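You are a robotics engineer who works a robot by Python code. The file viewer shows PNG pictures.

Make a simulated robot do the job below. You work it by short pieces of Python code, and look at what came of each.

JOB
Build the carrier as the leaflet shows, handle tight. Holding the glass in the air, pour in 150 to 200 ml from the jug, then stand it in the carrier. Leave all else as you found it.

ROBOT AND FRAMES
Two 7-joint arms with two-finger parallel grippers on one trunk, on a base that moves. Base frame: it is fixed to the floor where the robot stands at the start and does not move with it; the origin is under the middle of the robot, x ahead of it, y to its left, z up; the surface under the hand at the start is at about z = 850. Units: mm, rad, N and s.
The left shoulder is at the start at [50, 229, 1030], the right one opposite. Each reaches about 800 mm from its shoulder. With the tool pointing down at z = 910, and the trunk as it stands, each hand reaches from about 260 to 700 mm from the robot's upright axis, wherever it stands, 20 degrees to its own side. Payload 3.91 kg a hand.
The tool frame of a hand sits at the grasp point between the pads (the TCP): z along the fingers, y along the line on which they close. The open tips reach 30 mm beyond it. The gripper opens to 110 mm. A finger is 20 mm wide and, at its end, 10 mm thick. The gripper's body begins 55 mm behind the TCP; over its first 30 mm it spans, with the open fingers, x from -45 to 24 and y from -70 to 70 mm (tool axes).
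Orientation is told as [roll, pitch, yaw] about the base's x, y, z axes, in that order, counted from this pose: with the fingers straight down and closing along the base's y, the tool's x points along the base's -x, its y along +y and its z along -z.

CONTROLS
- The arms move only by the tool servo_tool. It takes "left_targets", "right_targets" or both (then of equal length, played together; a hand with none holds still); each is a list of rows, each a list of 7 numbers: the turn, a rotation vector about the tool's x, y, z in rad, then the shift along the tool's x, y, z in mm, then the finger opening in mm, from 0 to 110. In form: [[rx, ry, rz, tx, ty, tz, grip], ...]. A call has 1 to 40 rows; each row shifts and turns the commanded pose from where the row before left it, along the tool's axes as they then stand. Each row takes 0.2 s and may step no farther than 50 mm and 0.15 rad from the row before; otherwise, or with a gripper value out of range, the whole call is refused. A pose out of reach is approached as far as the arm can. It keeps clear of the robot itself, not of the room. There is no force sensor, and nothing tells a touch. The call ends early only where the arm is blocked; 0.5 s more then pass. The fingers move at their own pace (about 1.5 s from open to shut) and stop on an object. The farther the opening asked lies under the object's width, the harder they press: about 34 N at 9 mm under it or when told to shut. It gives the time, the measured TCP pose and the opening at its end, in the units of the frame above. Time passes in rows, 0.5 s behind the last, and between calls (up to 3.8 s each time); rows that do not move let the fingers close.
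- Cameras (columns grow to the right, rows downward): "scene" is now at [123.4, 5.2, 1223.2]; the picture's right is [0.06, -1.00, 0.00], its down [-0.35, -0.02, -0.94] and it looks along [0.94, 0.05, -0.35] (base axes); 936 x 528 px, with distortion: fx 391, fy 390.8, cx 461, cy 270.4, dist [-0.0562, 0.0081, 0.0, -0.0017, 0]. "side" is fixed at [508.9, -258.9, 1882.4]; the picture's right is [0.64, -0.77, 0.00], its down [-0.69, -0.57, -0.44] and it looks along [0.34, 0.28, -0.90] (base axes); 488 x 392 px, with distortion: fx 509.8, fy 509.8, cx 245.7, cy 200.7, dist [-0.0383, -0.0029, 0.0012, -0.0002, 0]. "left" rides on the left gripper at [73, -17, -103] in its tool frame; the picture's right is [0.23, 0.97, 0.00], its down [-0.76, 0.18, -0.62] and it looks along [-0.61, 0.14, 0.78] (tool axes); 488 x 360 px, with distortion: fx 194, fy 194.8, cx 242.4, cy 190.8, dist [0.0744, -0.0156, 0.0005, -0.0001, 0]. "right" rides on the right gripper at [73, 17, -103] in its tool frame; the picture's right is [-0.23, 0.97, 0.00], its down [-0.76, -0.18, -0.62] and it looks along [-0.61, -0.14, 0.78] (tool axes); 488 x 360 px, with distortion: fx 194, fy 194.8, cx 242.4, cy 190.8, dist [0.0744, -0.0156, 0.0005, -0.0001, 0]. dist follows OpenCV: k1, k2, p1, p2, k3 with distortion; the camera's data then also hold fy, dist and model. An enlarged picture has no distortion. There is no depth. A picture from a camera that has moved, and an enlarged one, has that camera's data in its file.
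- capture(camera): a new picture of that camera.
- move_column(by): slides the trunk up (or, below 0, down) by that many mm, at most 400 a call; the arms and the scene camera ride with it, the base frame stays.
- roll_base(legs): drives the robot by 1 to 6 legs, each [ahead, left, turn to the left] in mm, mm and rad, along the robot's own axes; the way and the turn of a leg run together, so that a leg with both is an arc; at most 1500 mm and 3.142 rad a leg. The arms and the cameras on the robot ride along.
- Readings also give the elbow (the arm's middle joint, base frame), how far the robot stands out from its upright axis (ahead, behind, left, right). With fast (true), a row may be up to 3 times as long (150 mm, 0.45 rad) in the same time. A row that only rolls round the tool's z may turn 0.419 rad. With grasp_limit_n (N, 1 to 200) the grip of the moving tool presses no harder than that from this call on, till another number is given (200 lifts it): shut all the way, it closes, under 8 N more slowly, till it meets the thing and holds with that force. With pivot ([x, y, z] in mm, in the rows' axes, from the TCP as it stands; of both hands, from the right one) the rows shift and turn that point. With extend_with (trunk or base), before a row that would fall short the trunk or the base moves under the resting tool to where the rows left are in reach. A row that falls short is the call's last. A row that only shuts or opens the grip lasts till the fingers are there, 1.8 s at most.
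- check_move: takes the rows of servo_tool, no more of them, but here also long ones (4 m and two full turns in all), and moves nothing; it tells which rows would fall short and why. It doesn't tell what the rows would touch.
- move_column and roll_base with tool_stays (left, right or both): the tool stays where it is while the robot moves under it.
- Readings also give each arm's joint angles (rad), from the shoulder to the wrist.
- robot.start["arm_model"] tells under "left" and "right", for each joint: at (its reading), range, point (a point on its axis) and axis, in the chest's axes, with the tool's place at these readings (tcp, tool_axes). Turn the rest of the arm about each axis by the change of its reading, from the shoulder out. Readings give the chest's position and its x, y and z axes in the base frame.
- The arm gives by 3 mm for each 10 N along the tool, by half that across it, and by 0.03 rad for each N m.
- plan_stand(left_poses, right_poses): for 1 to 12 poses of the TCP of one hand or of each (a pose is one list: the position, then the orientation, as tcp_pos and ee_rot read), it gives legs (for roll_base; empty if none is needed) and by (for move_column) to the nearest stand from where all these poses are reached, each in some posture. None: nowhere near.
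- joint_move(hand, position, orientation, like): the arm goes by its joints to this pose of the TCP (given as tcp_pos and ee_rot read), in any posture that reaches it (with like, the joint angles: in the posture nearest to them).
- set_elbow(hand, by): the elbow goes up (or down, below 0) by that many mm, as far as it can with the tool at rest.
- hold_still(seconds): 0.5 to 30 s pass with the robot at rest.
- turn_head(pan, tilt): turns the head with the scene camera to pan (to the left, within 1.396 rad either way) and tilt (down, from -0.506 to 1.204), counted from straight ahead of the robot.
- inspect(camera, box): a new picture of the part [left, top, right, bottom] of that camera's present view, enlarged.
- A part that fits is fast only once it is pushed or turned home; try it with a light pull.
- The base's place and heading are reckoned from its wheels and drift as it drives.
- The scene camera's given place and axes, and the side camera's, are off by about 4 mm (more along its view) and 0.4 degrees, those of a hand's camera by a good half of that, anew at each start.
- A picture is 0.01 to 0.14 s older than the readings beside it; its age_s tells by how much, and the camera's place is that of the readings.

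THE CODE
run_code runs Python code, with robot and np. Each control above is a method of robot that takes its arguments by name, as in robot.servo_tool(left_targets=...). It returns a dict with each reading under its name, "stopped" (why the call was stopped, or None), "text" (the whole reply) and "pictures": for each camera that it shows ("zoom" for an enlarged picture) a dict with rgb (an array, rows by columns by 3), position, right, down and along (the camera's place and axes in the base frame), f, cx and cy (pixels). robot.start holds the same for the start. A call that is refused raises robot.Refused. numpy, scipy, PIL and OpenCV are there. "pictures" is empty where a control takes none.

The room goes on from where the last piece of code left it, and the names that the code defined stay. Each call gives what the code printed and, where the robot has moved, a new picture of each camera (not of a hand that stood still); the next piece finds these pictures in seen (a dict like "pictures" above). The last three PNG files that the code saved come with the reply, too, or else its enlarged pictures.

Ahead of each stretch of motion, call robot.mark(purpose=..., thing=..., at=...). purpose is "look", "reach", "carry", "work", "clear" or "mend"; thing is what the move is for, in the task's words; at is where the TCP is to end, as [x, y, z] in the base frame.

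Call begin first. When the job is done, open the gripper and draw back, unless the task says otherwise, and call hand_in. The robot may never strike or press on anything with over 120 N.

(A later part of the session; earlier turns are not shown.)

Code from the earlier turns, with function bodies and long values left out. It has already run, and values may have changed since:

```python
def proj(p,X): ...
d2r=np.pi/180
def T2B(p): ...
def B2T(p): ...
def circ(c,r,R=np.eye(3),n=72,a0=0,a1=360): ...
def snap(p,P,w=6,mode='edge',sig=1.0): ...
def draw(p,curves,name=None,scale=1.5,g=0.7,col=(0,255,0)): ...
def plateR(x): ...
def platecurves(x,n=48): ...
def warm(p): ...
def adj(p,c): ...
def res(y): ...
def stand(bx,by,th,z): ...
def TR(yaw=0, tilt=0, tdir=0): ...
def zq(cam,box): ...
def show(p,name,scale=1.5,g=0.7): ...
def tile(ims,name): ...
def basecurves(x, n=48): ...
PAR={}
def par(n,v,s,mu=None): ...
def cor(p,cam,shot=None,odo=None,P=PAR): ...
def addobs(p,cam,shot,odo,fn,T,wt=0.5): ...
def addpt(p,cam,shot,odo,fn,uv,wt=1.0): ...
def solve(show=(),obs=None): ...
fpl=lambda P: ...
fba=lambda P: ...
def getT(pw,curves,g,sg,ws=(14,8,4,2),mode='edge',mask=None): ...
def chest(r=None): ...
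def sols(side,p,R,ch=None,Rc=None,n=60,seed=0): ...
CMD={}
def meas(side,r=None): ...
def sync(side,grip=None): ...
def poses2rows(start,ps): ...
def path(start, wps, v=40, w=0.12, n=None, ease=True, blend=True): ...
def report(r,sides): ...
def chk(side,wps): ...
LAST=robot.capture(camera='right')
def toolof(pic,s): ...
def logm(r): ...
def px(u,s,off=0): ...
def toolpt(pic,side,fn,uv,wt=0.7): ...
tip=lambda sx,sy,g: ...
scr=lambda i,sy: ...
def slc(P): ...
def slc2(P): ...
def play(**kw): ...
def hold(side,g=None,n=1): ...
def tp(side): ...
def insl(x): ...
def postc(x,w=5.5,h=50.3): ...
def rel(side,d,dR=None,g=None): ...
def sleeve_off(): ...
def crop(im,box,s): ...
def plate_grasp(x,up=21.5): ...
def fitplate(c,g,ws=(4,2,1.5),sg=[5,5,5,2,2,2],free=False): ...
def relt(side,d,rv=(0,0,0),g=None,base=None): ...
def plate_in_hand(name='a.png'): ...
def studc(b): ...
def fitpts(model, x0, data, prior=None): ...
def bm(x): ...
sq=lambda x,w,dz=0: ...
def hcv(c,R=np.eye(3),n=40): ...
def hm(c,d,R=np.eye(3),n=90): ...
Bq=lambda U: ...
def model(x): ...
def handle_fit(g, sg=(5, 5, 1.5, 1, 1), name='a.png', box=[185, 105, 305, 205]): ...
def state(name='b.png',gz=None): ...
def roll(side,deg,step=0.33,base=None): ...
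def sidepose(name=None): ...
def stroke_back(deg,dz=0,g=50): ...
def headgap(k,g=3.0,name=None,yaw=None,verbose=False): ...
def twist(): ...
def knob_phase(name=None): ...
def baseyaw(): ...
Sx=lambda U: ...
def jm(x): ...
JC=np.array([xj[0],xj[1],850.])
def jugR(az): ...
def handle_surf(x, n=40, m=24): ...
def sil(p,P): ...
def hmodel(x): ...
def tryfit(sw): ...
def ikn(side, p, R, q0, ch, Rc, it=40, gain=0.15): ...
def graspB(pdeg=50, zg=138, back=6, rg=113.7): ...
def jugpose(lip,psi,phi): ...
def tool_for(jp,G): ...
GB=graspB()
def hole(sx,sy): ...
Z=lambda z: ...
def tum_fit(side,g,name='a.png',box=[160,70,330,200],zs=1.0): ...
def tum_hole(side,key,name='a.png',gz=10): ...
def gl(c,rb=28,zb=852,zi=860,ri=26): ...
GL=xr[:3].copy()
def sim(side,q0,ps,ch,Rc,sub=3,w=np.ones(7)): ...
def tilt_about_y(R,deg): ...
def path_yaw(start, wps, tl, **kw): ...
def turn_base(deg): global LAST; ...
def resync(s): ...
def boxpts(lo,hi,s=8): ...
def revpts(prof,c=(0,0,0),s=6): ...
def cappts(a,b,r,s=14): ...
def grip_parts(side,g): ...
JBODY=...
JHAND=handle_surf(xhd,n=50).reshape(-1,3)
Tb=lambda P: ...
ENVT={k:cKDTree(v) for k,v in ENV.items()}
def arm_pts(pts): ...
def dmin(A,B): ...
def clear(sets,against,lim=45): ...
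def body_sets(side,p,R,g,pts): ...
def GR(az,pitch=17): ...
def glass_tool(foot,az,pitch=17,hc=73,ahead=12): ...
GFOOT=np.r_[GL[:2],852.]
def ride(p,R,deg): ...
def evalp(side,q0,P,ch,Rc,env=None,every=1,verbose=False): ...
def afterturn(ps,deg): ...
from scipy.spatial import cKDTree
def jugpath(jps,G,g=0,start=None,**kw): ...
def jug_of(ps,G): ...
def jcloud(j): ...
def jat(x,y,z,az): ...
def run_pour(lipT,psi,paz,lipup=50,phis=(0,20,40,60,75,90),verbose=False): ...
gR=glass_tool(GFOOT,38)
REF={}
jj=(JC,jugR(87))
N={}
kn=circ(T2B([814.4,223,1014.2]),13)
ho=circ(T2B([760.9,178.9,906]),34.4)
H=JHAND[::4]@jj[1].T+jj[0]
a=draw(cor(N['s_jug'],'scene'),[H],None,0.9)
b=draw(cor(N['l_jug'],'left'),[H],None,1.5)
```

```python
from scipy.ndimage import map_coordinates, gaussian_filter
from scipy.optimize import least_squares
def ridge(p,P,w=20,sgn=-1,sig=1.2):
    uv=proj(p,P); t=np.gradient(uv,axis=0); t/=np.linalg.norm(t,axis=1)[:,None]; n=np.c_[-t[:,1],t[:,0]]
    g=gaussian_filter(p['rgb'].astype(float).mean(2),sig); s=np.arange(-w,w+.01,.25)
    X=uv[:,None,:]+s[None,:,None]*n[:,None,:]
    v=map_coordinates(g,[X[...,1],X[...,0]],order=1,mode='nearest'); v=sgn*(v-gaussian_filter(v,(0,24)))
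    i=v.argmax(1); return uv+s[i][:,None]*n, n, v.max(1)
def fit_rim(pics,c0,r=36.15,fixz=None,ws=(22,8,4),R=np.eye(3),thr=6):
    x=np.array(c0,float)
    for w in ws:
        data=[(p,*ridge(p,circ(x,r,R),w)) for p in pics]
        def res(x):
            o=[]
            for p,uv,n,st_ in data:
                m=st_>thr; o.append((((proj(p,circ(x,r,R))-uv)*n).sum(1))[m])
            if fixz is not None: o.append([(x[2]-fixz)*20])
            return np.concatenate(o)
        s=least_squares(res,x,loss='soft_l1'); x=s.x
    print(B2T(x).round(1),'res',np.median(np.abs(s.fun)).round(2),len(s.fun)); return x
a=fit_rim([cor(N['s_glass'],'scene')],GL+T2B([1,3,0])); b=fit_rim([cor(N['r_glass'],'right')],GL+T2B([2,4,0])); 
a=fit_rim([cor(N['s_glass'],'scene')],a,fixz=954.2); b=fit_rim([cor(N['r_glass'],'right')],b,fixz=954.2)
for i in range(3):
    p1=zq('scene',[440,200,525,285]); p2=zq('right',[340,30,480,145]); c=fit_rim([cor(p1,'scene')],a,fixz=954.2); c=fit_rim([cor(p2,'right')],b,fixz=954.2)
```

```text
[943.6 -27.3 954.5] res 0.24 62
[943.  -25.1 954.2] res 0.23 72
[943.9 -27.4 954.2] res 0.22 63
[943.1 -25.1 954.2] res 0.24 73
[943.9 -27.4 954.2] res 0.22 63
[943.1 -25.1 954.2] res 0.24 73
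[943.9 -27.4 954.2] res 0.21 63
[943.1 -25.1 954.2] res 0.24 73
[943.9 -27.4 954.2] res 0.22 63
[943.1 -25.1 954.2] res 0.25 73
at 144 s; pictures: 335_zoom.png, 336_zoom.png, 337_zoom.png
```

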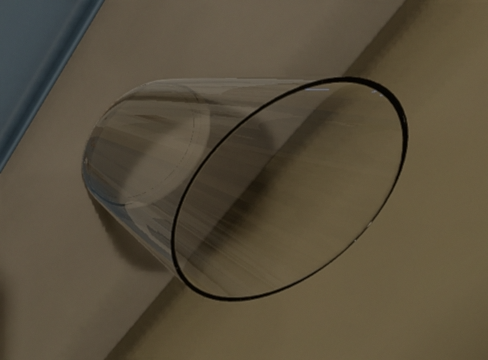

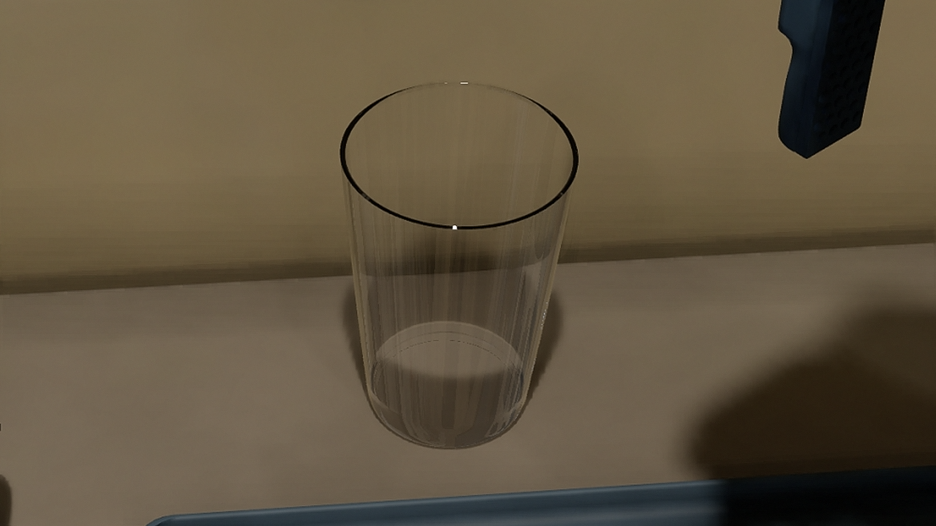

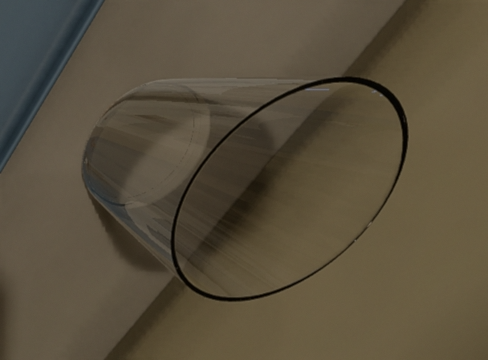

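```python
GFOOT=T2B([943.5,-26.2,852]); GL=GFOOT+Z(102.2)
gR=glass_tool(GFOOT,38); preG=(gR[0]-gR[1][:,2]*75,gR[1],90)
P1=path(CMD['right'],[(T2B([815,-120,1025]),TR(-100,40,60),85),preG])
r1,o1=evalp('right',LAST['right_joint angles'],P1,*chest(),ENVT); print(r1)
chk('right',P1)
if r1['err']<1 and not [v for v in r1['worst'].values() if v<20]:
    robot.mark(purpose='reach',thing='glass',at=list(map(float,gR[0])))
    play(right=P1)
```

```text
{'q': array([ 0.64,  0.63, -0.86,  1.32, -1.54,  0.23, -0.77]), 'marg': array([1.57, 1.03, 1.33, 1.  , 1.17, 0.25, 1.68]), 'err': np.float64(0.1), 'er': np.float64(0.0), 'dq': array([0.06, 0.05, 0.03, 0.04, 0.02, 0.11, 0.05]), 'q6min': np.float64(0.23), 'elbow': array([ 468., -318., 1056.]), 'worst': {}, 'n': 18}
every row is in reach
right t 148.7 T [878.29 -76.8  951.5 ] err [0.35 0.63 1.06] rot err(deg) [-0.01  0.07 -0.33] grip 90.0 
  q [ 0.64  0.62 -0.86  1.32 -1.55  0.23 -0.75] elbow [ 466. -317. 1056.] chest [ 249.4   17.8 1258.4]
at 149 s; pictures: scene, right, side
```

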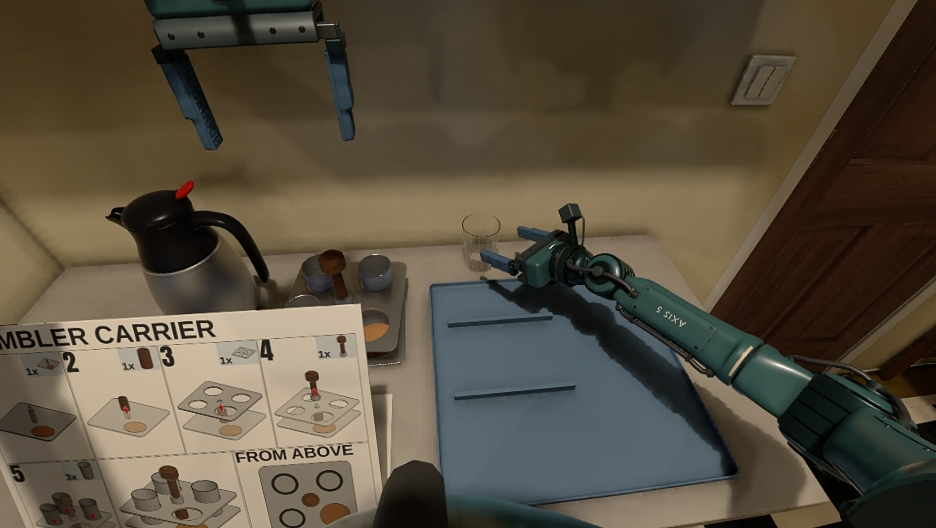

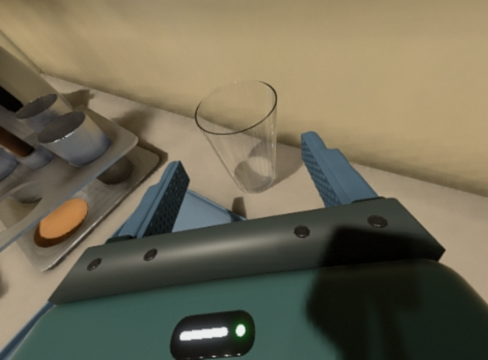

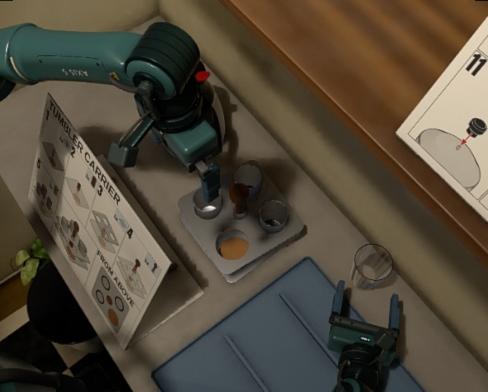

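```python
p=zq('right',[160,70,320,200]); N['r_pre']=p
c=fit_rim([cor(p,'right')],GL); tpos,tR=toolof(p,'right')[:2]
print('rim in tool',tR.T@(c-tpos),'planned',preG[1].T@(GL-preG[0]))
ft=c-Z(102.2)
draw(cor(p,'right'),[circ(c,37.2),circ(ft,27),circ(ft+Z(9),25.8)],'a.png',2.4)
p2=zq('right',[0,85,175,275]); N['r_pre_carr']=p2
draw(cor(p2,'right'),[ho],'b.png',2.2)
```

```text
[945.7 -28.4 955. ] res 0.21 52
rim in tool [26.97  0.36 77.16] planned [27.92 -0.   78.46]
at 149 s; pictures: a.png, b.png
```

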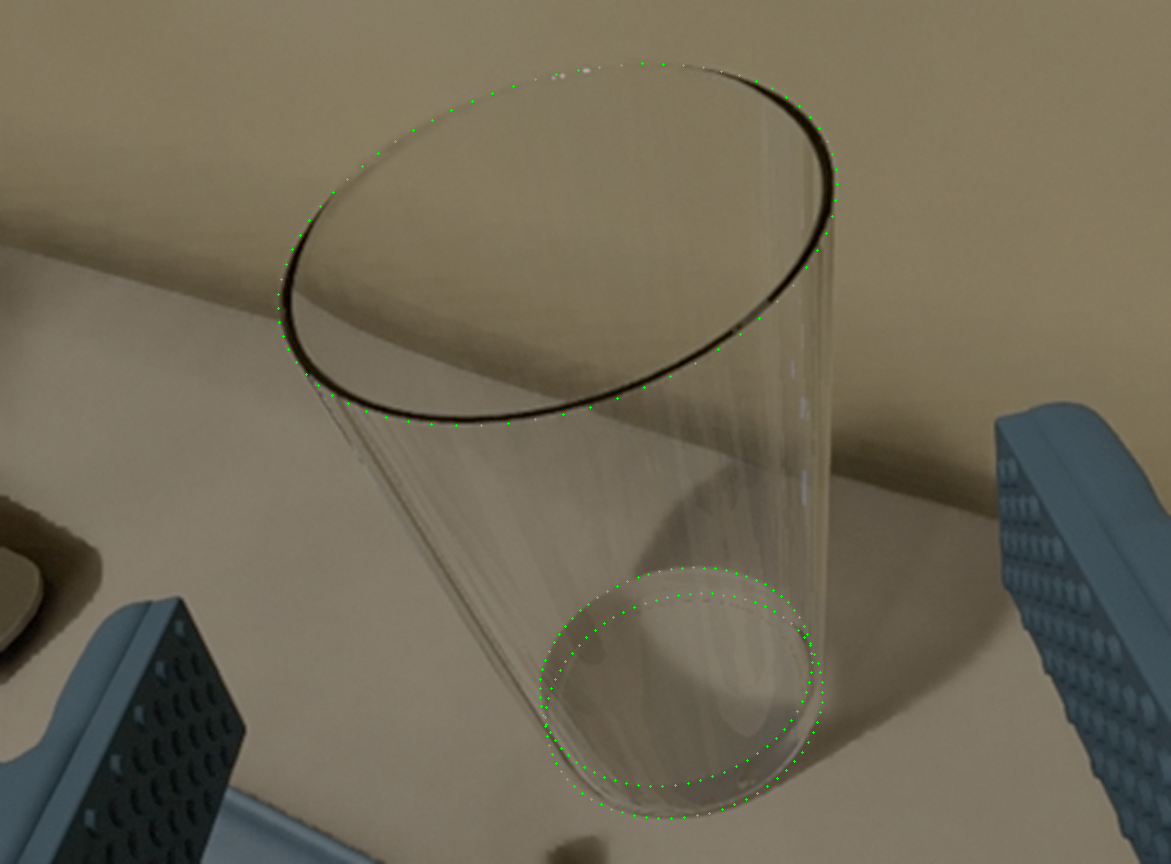

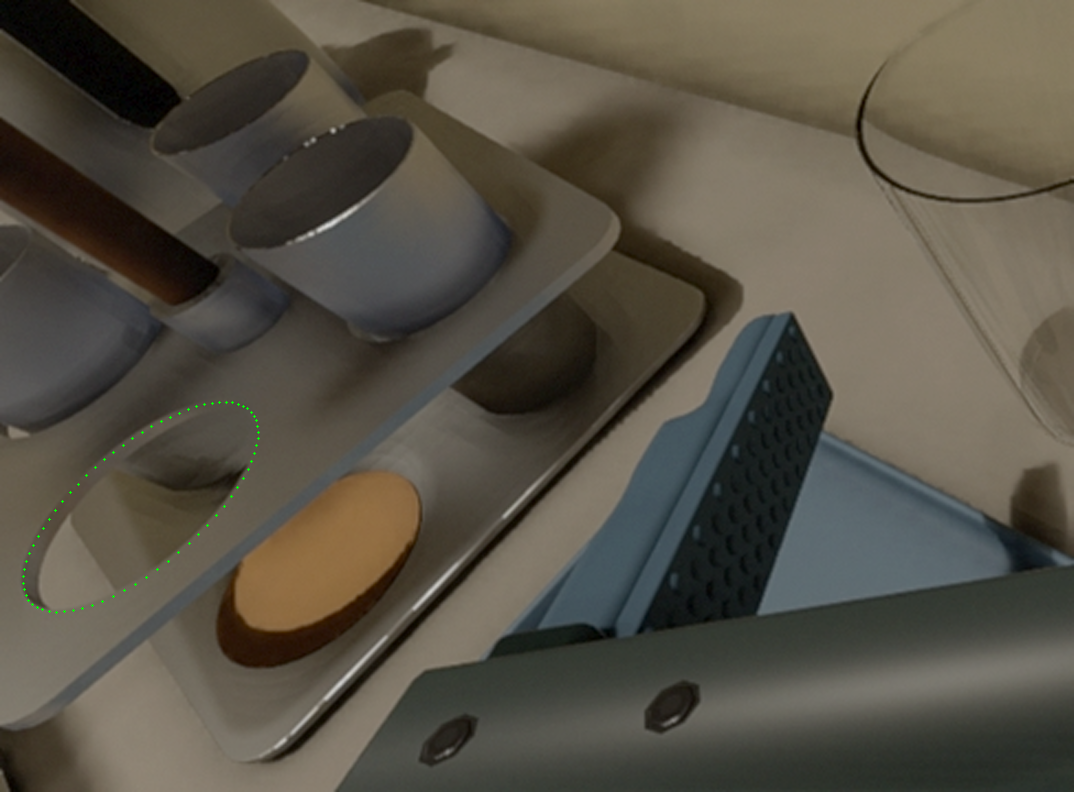

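```python
tg=relt('right',[-0.8,0.3,74],g=90)
print(B2T(tg[0]),B2T(gR[0]))
P=path(CMD['right'],[tg],v=30)+[(tg[0],tg[1],0)]
play(right=P,grasp_limit_n=18)
p=zq('right',[150,60,340,230]); N['r_grip']=p
tpos,tR=toolof(p,'right')[:2]
c=fit_rim([cor(p,'right')],tpos+tR@np.array([27.8,0,3.2])); RIMT=tR.T@(c-tpos); UPT=tR.T@np.array([0,0,1.]); print(RIMT,UPT)
draw(cor(p,'right'),[circ(c,37.2)]+[circ(c-Z(d),35.1-d*0.0998,n=40) for d in (20,35)],'a.png',2.4)
```

```text
[933.7  -34.23 928.04] [934.46 -33.27 928.51]
right t 151.3 T [933.86 -33.9  929.6 ] err [0.16 0.34 1.56] rot err(deg) [ 0.03 -0.04 -0.39] grip 69.5 
  q [ 0.73  0.32 -0.72  0.92 -1.36  0.34 -1.18] elbow [ 508. -231. 1045.] chest [ 249.4   17.7 1258.4]
[944.  -27.7 954.5] res 0.35 59
[28.48  0.24  4.27] [ 0.96  0.   -0.29]
at 151 s; pictures: scene, right, side, a.png
```

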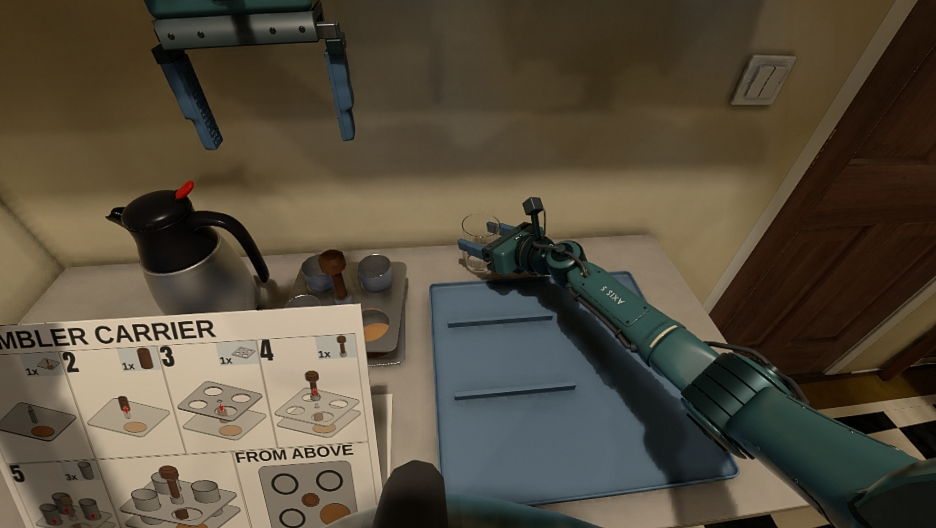

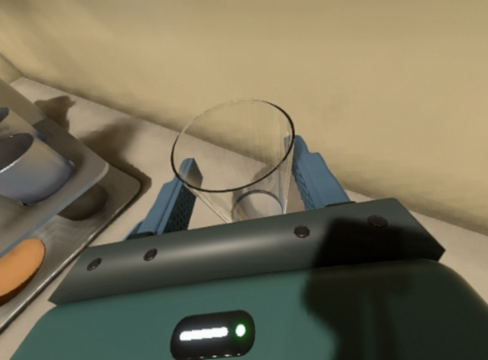

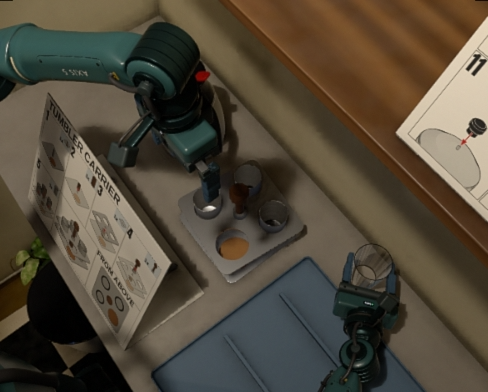

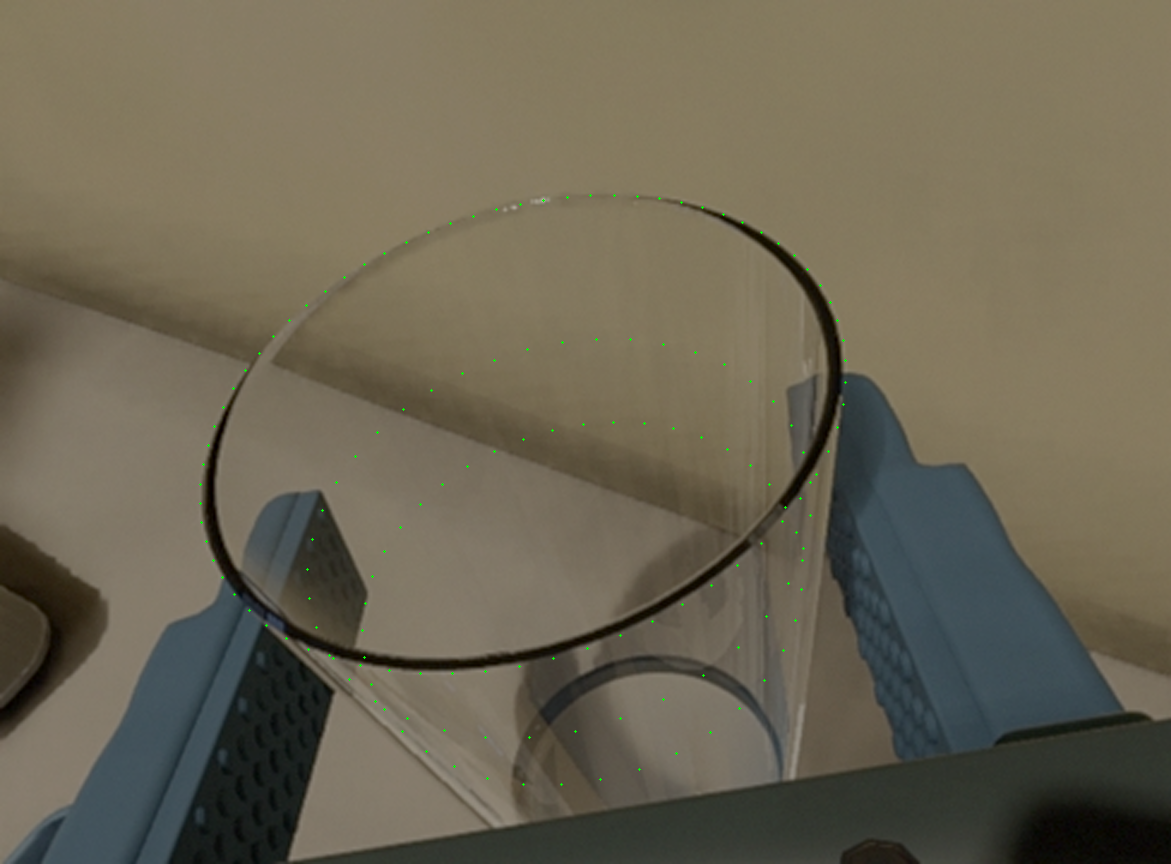

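```python
JC0=JC.copy(); JC=JC0+T2B([0,2,0]); jp0=(JC,jugR(87)); gj=tool_for(jp0,GB); preJ=(gj[0]-gj[1][:,2]*80,gj[1],42)
qL=LAST['left_joint angles']
cands={
'a':[(T2B([725,260,1250]),TR(70,5,0),80),(T2B([755,330,1150]),TR(140,25,0),55)],
'b':[(T2B([750,280,1180]),TR(70,5,0),80),(T2B([780,340,1100]),TR(140,15,0),55)],
'c':[(T2B([730,300,1230]),TR(70,20,0),80),(T2B([760,355,1140]),TR(140,38,0),55)],
'd':[(T2B([740,250,1200]),TR(70,20,60),80),(T2B([770,330,1120]),TR(140,32,30),55)],
'e':[(T2B([740,250,1200]),TR(70,20,-60),80),(T2B([770,330,1120]),TR(140,32,-30),55)],
'f':[(T2B([740,280,1200]),TR(90,25,-70),70)],
}
for k,v in cands.items():
    PL=path(CMD['left'],v+[preJ,(gj[0],gj[1],42)],w=0.14)
    r,oL=evalp('left',qL,PL,*chest(),ENVT); print(k,r['q'],r['elbow'],r['worst'],r['marg'].min(),r['n'])
```

```text
a [ 1.41  0.85 -1.72  1.52 -2.22  0.78  0.91] [ 492.  530. 1220.] {'lB-shelf': 43, 'lA-leaf': 15, 'lF-carr': 39} 0.1 27
b [ 1.38  0.85 -1.68  1.52 -2.23  0.8   0.89] [ 490.  530. 1215.] {'lB-shelf': 42, 'lA-shelf': 43, 'lA-leaf': 13, 'lF-carr': 39} 0.11 27
c [ 1.32  0.85 -1.58  1.52 -2.25  0.83  0.86] [ 487.  531. 1204.] {'lB-leaf': 40, 'lA-leaf': 9, 'lF-carr': 39} 0.11 27
d [ 1.36  0.85 -1.65  1.52 -2.24  0.81  0.88] [ 489.  530. 1212.] {'lA-leaf': 12, 'lF-carr': 39} 0.11 28
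e [ 1.37  0.85 -1.66  1.52 -2.24  0.8   0.89] [ 490.  530. 1213.] {'lB-shelf': 41, 'lA-shelf': 42, 'lB-leaf': 44, 'lA-leaf': 12, 'lF-carr': 39} 0.11 26
f [ 1.39  0.85 -1.69  1.52 -2.23  0.79  0.9 ] [ 491.  530. 1217.] {'lB-shelf': 36, 'lA-shelf': 37, 'lB-leaf': 42, 'lA-leaf': 14, 'lF-carr': 39} 0.1 26
at 151 s; pictures: none, as the robot has not moved
```

```python
PL=path(CMD['left'],cands['a']+[preJ],w=0.14)
r,oL=evalp('left',qL,PL,*chest(),ENVT); print(r)
chk('left',PL)
robot.mark(purpose='reach',thing='jug',at=list(map(float,gj[0])))
play(left=PL)
```

```text
{'q': array([ 1.52,  1.02, -1.69,  1.81, -2.19,  0.94,  0.95]), 'marg': array([1.01, 0.87, 0.88, 0.64, 0.67, 0.1 , 0.98]), 'err': np.float64(0.1), 'er': np.float64(0.0), 'dq': array([0.06, 0.04, 0.02, 0.04, 0.1 , 0.08, 0.15]), 'q6min': np.float64(0.94), 'elbow': array([ 454.,  562., 1246.]), 'worst': {'lB-shelf': 43}, 'n': 25}
every row is in reach
left t 156.7 T [ 804.31  366.32 1053.  ] err [ 2.79  3.   -0.88] rot err(deg) [-0.22  0.02  0.08] grip 41.9 
  q [ 1.75  0.99 -1.98  1.81 -2.14  0.83  1.03] elbow [ 461.  559. 1278.] chest [ 250.7   18.7 1255.5]
at 157 s; pictures: scene, left, side
```

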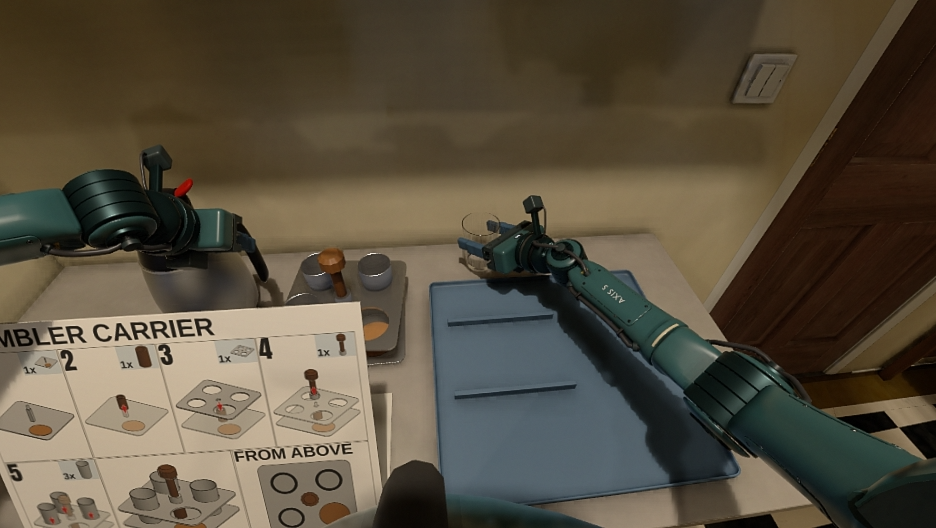

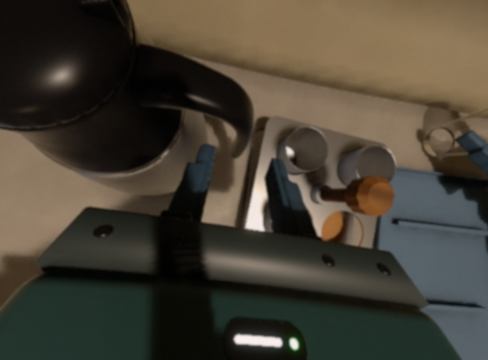

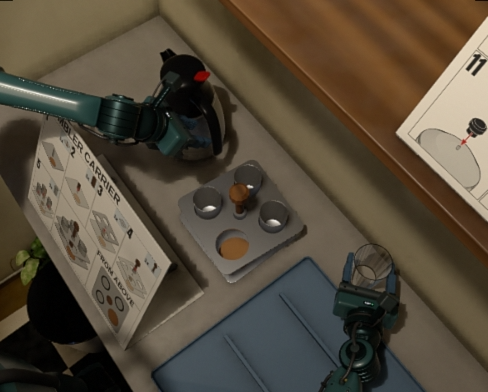

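```python
p=zq('left',[110,20,330,220]); N['l_pre']=p; pc=cor(p,'left')
tpos,tR=toolof(p,'left')[:2]; print(B2T(tpos), B2T(tp('left')[0]))
tips=[np.array([[x,s*(20.95+0),30.07] for x in np.linspace(-9.79,9.79,6)])@tR.T+tpos for s in (-1,1)]
H=JHAND[::2]@jp0[1].T+jp0[0]
draw(pc,[H]+tips,'a.png',2.6,g=0.5); show(p,'b.png',2.6,g=0.5)
p3=zq('side',[140,35,260,175]); draw(cor(p3,'side',None,'odo0'),[JHAND[::4]@jp0[1].T+JC0],'c.png',2.4,g=0.5)
```

```text
[ 803.58  364.33 1052.32] [ 803.58  364.33 1052.32]
at 157 s; pictures: a.png, b.png, c.png
```

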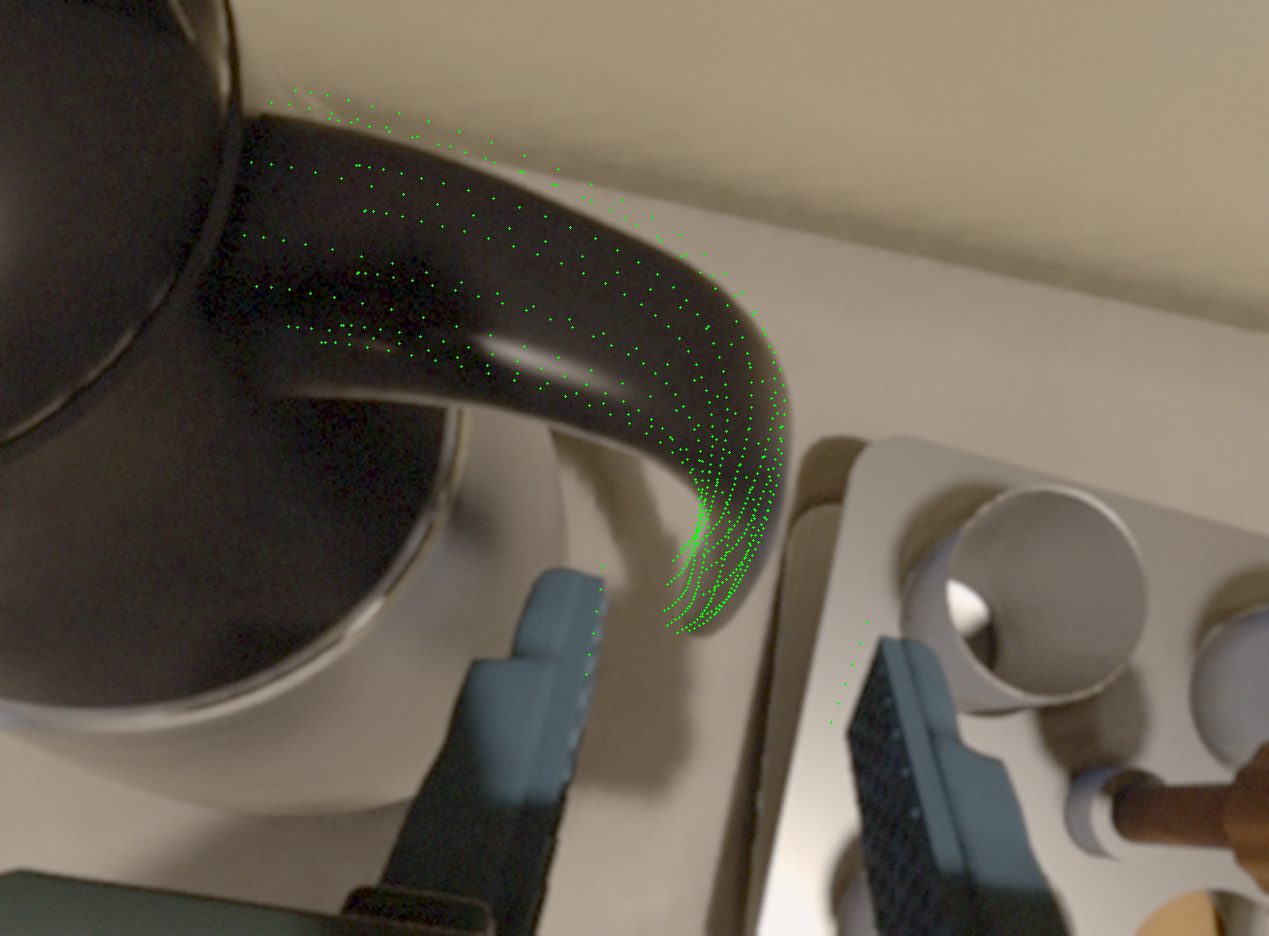

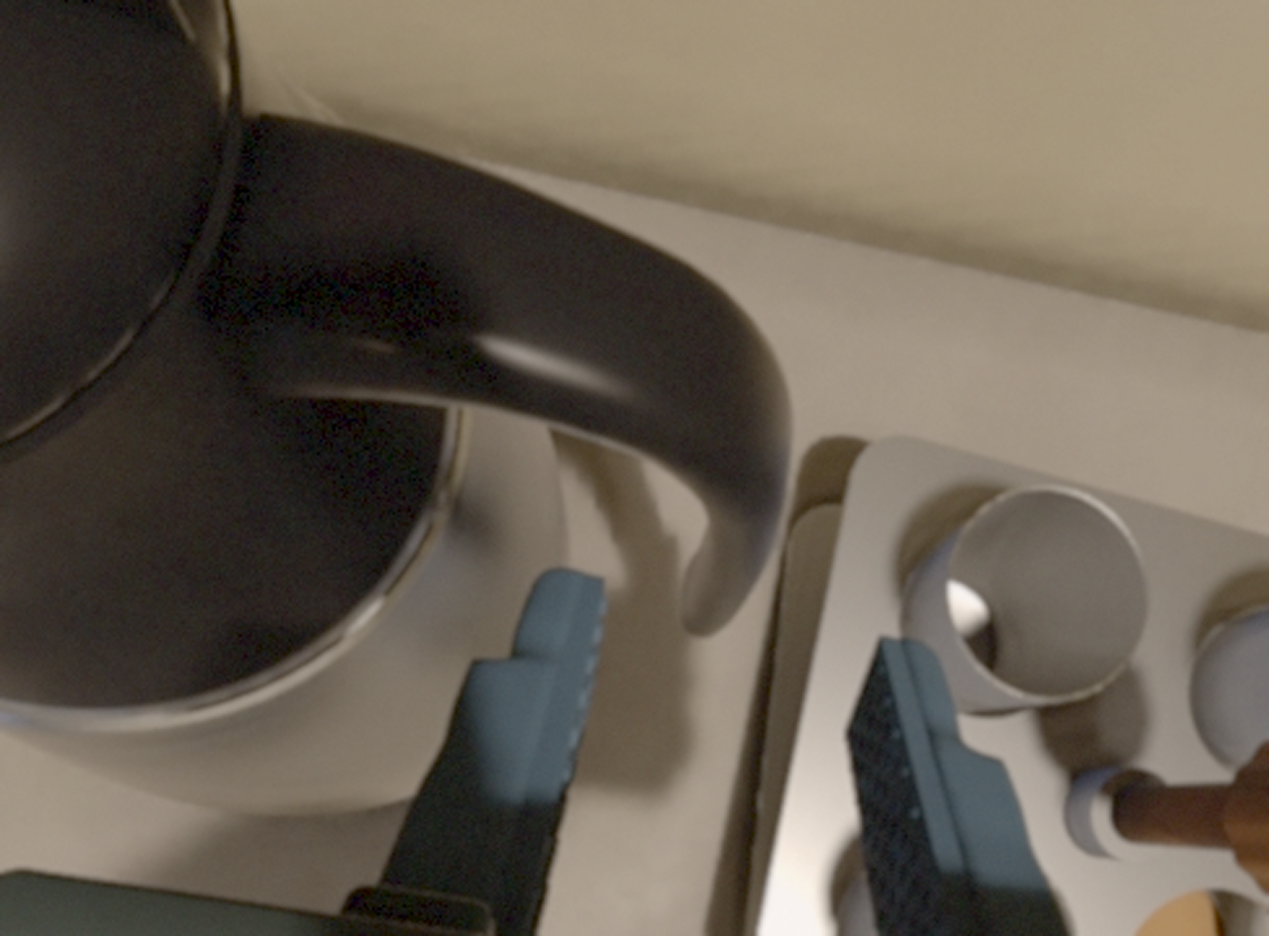

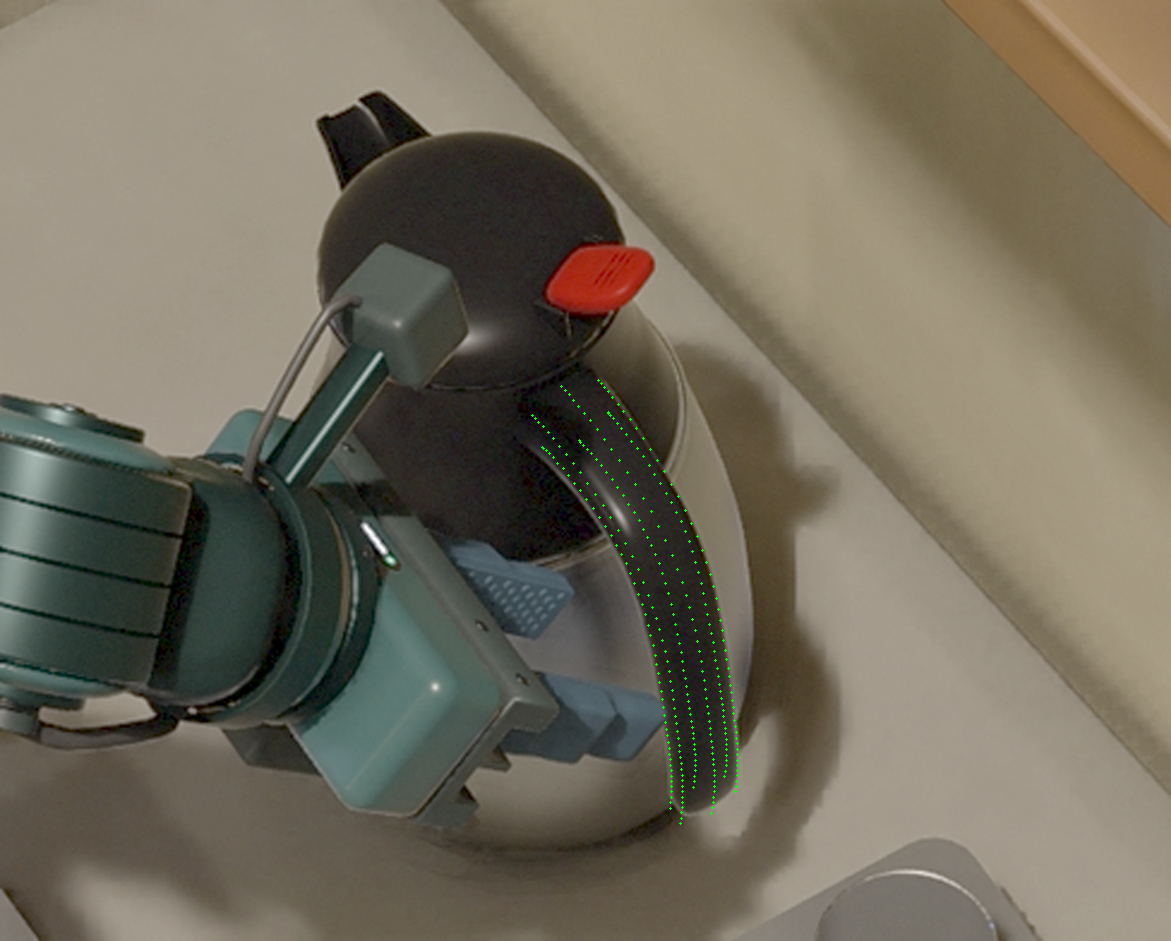

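```python
from scipy.spatial.transform import Rotation as Rot
pa=zq('left',[70,205,190,275]); pb=zq('left',[300,235,420,305])
sc=PAR['screw']; print(sc)
S=[np.array([sc[0],y,sc[1]]) for y in (-sc[3],-sc[2],sc[2],sc[3])]
S2=[np.array([sc[0],y,sc[1]]) for y in (-sc[3],-sc[2],sc[2],sc[3])]
a=draw(cor(pa,'left'),[np.array(S)@tR.T+tpos],None,1.4,g=0.5); b=draw(cor(pb,'left'),[np.array(S)@tR.T+tpos],None,1.4,g=0.5); tile([a,b],'a.png')
print(a.shape if hasattr(a,'shape') else a.size, proj(cor(pa,'left'),np.array(S)@tR.T+tpos)*1.4, proj(cor(pb,'left'),np.array(S)@tR.T+tpos)*1.4)
pf=robot.capture(camera='left')['pictures']['left']; draw(cor(pf,'left'),[JBODY@jp0[1].T+jp0[0]],'b.png',2.6,g=0.5)
```

```text
[ 23.21 -64.3   25.69  46.81]
(504, 683, 3) [[ 135.42  155.31]
 [ 576.93  217.4 ]
 [1484.53  345.05]
 [1802.44  389.76]] [[-1197.95   -15.8 ]
 [ -755.86    46.38]
 [  152.94   174.19]
 [  471.27   218.96]]
at 157 s; pictures: a.png, b.png
```

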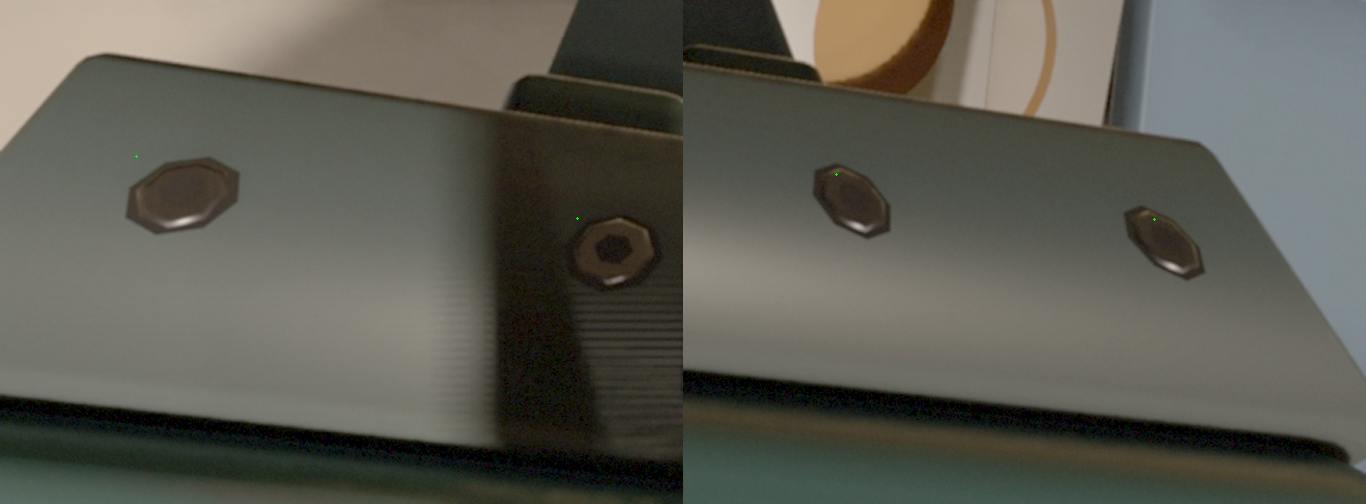

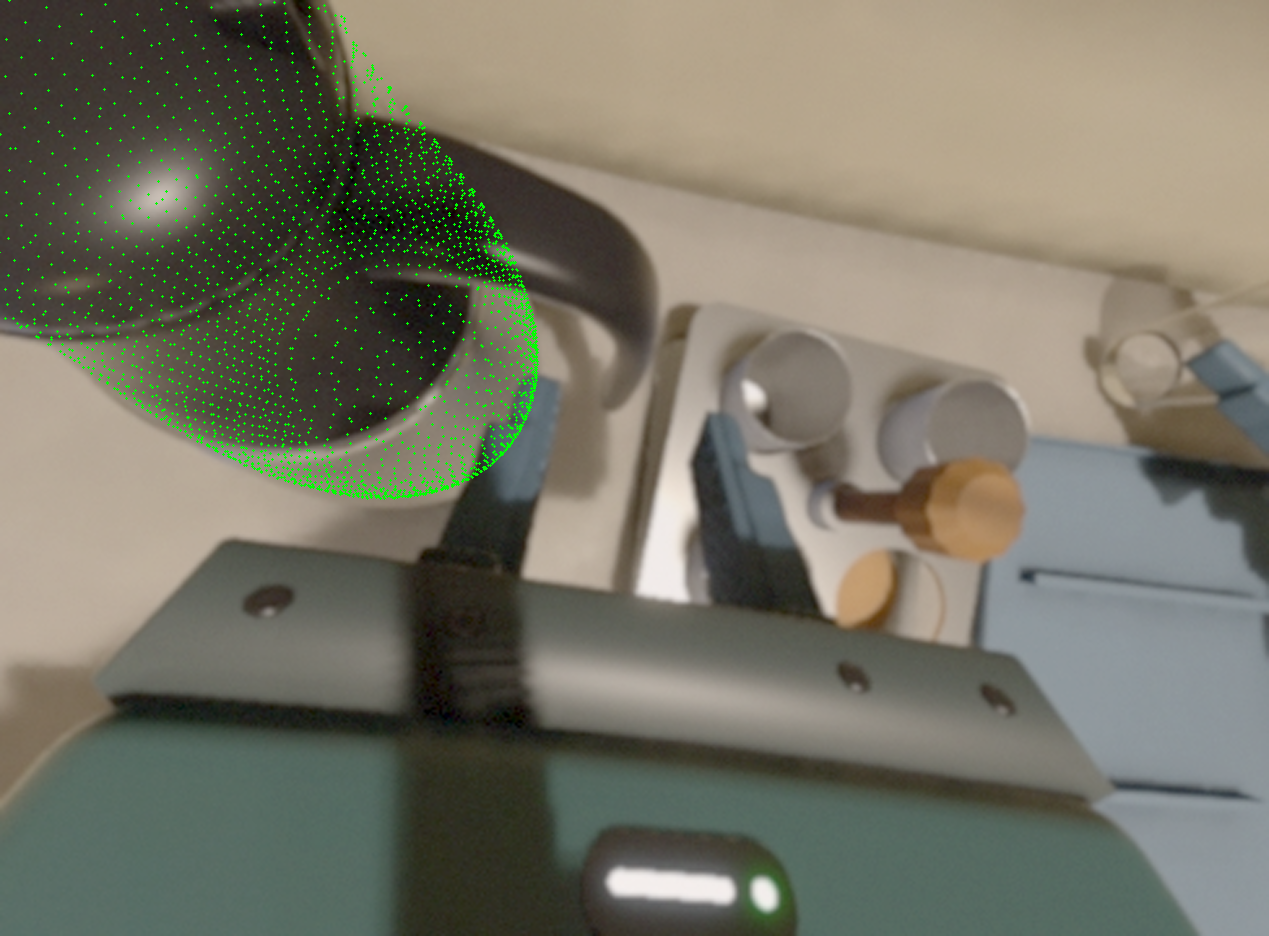

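```python
gw=41.9/2+1.4
obsL=[(pa,S[0],np.array([183,195])/1.4),(pa,S[1],np.array([614,251])/1.4),(pb,S[2],np.array([852-683,200])/1.4),(pb,S[3],np.array([1165-683,243])/1.4),
 (p,np.array([9.79,-gw,30.07]),np.array([603,579])/2.6),(p,np.array([9.79,gw,30.07]),np.array([880,638])/2.6),(p,np.array([-9.79,gw,30.07]),np.array([847,733])/2.6)]
old=PAR['left'].copy()
def resL(x):
    PAR['left']=x
    return np.concatenate([(proj(cor(q,'left'),(X@tR.T+tpos)[None])[0]-uv) for q,X,uv in obsL]+[x[:3]/3,x[3:]/0.3])
s=least_squares(resL,old); PAR['left']=s.x; print(old,s.x,s.fun.round(1))
# jug fit from silhouette points of the handle + lid rim + steel ring
pc=cor(p,'left')
draw(pc,[H,circ(JC+Z(0),1)],'a.png',2.6,g=0.5)
draw(cor(pf,'left'),[JBODY[::2]@jp0[1].T+jp0[0],circ(T2B([814.4,225,1014.2]),13),circ(T2B([760.9,180.9,906]),34.4)],'b.png',2.6,g=0.5)
```

```text
[ 1.57 -0.85 -1.3   0.11  0.14  0.19] [ 0.13 -2.92 -2.55  0.09  0.14  0.33] [ 0.1 -0.7 -0.3  0.7  0.3  0.4 -0.3 -0.4  0.1 -0.2  0.9 -0.6 -0.4  0.6  0.  -1.  -0.9  0.3  0.5  1.1]
at 157 s; pictures: a.png, b.png
```

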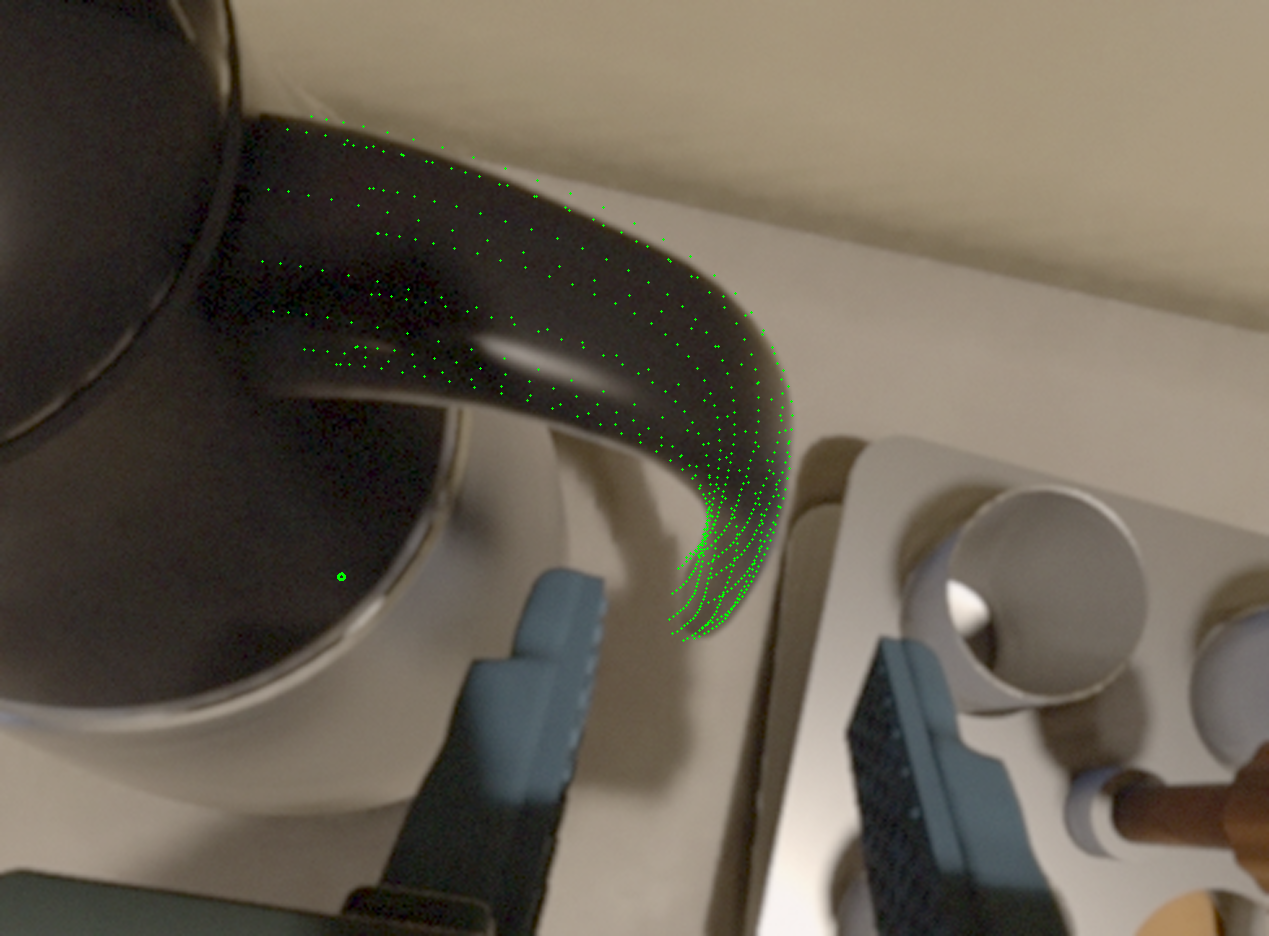

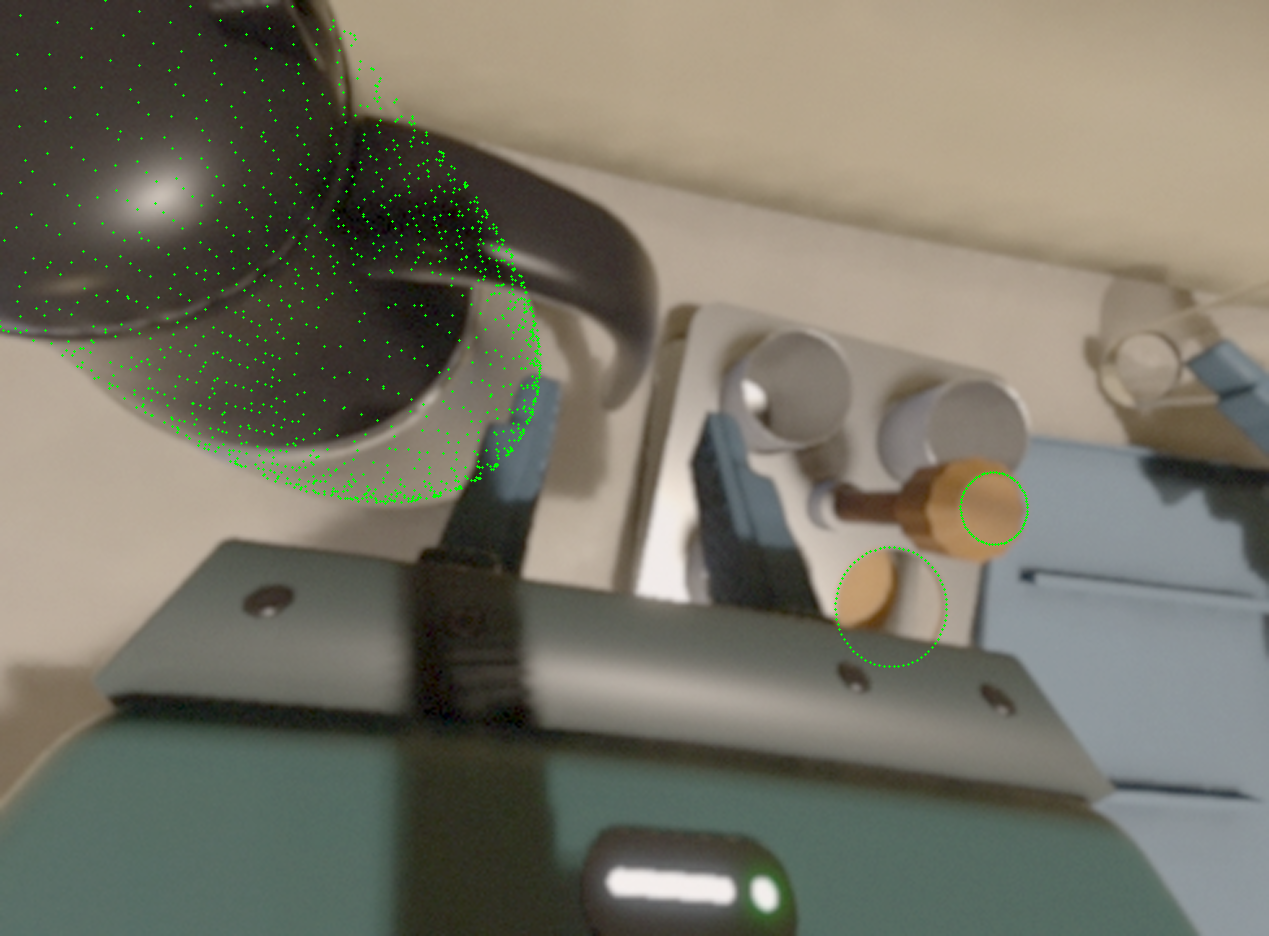

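```python
JCm=JC+T2B([-1.2,-0.3,0]); jpm=(JCm,jugR(87)); gj=tool_for(jpm,GB)
d=tR.T@(gj[0]-tpos); rv=Rot.from_matrix(tR.T@gj[1]).as_rotvec()/d2r; print(d,rv)
JT={'body':cKDTree(JBODY@jpm[1].T+jpm[0]),'hand':cKDTree(JHAND@jpm[1].T+jpm[0])}
o_=sim('left',LAST['left_joint angles'],[(gj[0],gj[1],36)],*chest())
for s_ in (40,20,0):
    print(s_,clear(body_sets('left',gj[0]-gj[1][:,2]*s_,gj[1],36,o_[-1][1]),JT))
print(clear(body_sets('left',gj[0],gj[1],36,o_[-1][1]),ENVT),B2T(o_[-1][1][3]))
```

```text
[-1.35  1.29 76.77] [0.14 0.07 0.16]
40 {'lF-body': 23, 'lF-hand': 10, 'lB-body': 22, 'lB-hand': 37}
20 {'lF-body': 17, 'lF-hand': 10, 'lB-body': 14, 'lB-hand': 21}
0 {'lF-body': 11, 'lF-hand': 10, 'lB-body': 7, 'lB-hand': 9}
{'lF-carr': 42, 'lA-leaf': 26} [ 502.15  525.31 1254.2 ]
at 157 s; pictures: none, as the robot has not moved
```

```python
tg=relt('left',d,rv=rv,g=36); LG=tg
P=path(CMD['left'],[tg],v=25)+[(tg[0],tg[1],0)]
play(left=P,grasp_limit_n=200)
print(LAST['right_grip_width'])
N['l_grip']=robot.capture(camera='left')['pictures']['left']; N['side_grip']=zq('side',[140,35,260,175]); N['s_grip']=zq('scene',[95,150,320,320]); N['r_grip2']=zq('right',[0,0,120,140])
tG=tp('left'); mG=meas('left'); qG=list(LAST['left_joint angles'])
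show(N['l_grip'],'a.png',2.4,g=0.5); show(N['side_grip'],'b.png',2.2,g=0.5); show(N['s_grip'],'c.png',1.2,g=0.5)
```

```text
left t 159.8 T [851.68 362.07 992.7 ] err [ 1.98  2.56 -1.51] rot err(deg) [-1.53 -0.2  -0.07] grip 14.5 
  q [ 1.58  0.84 -1.96  1.54 -2.17  0.67  1.02] elbow [ 498.  529. 1252.] chest [ 250.8   18.9 1255.5]
69.5
at 160 s; pictures: scene, left, side, a.png, b.png, c.png
```

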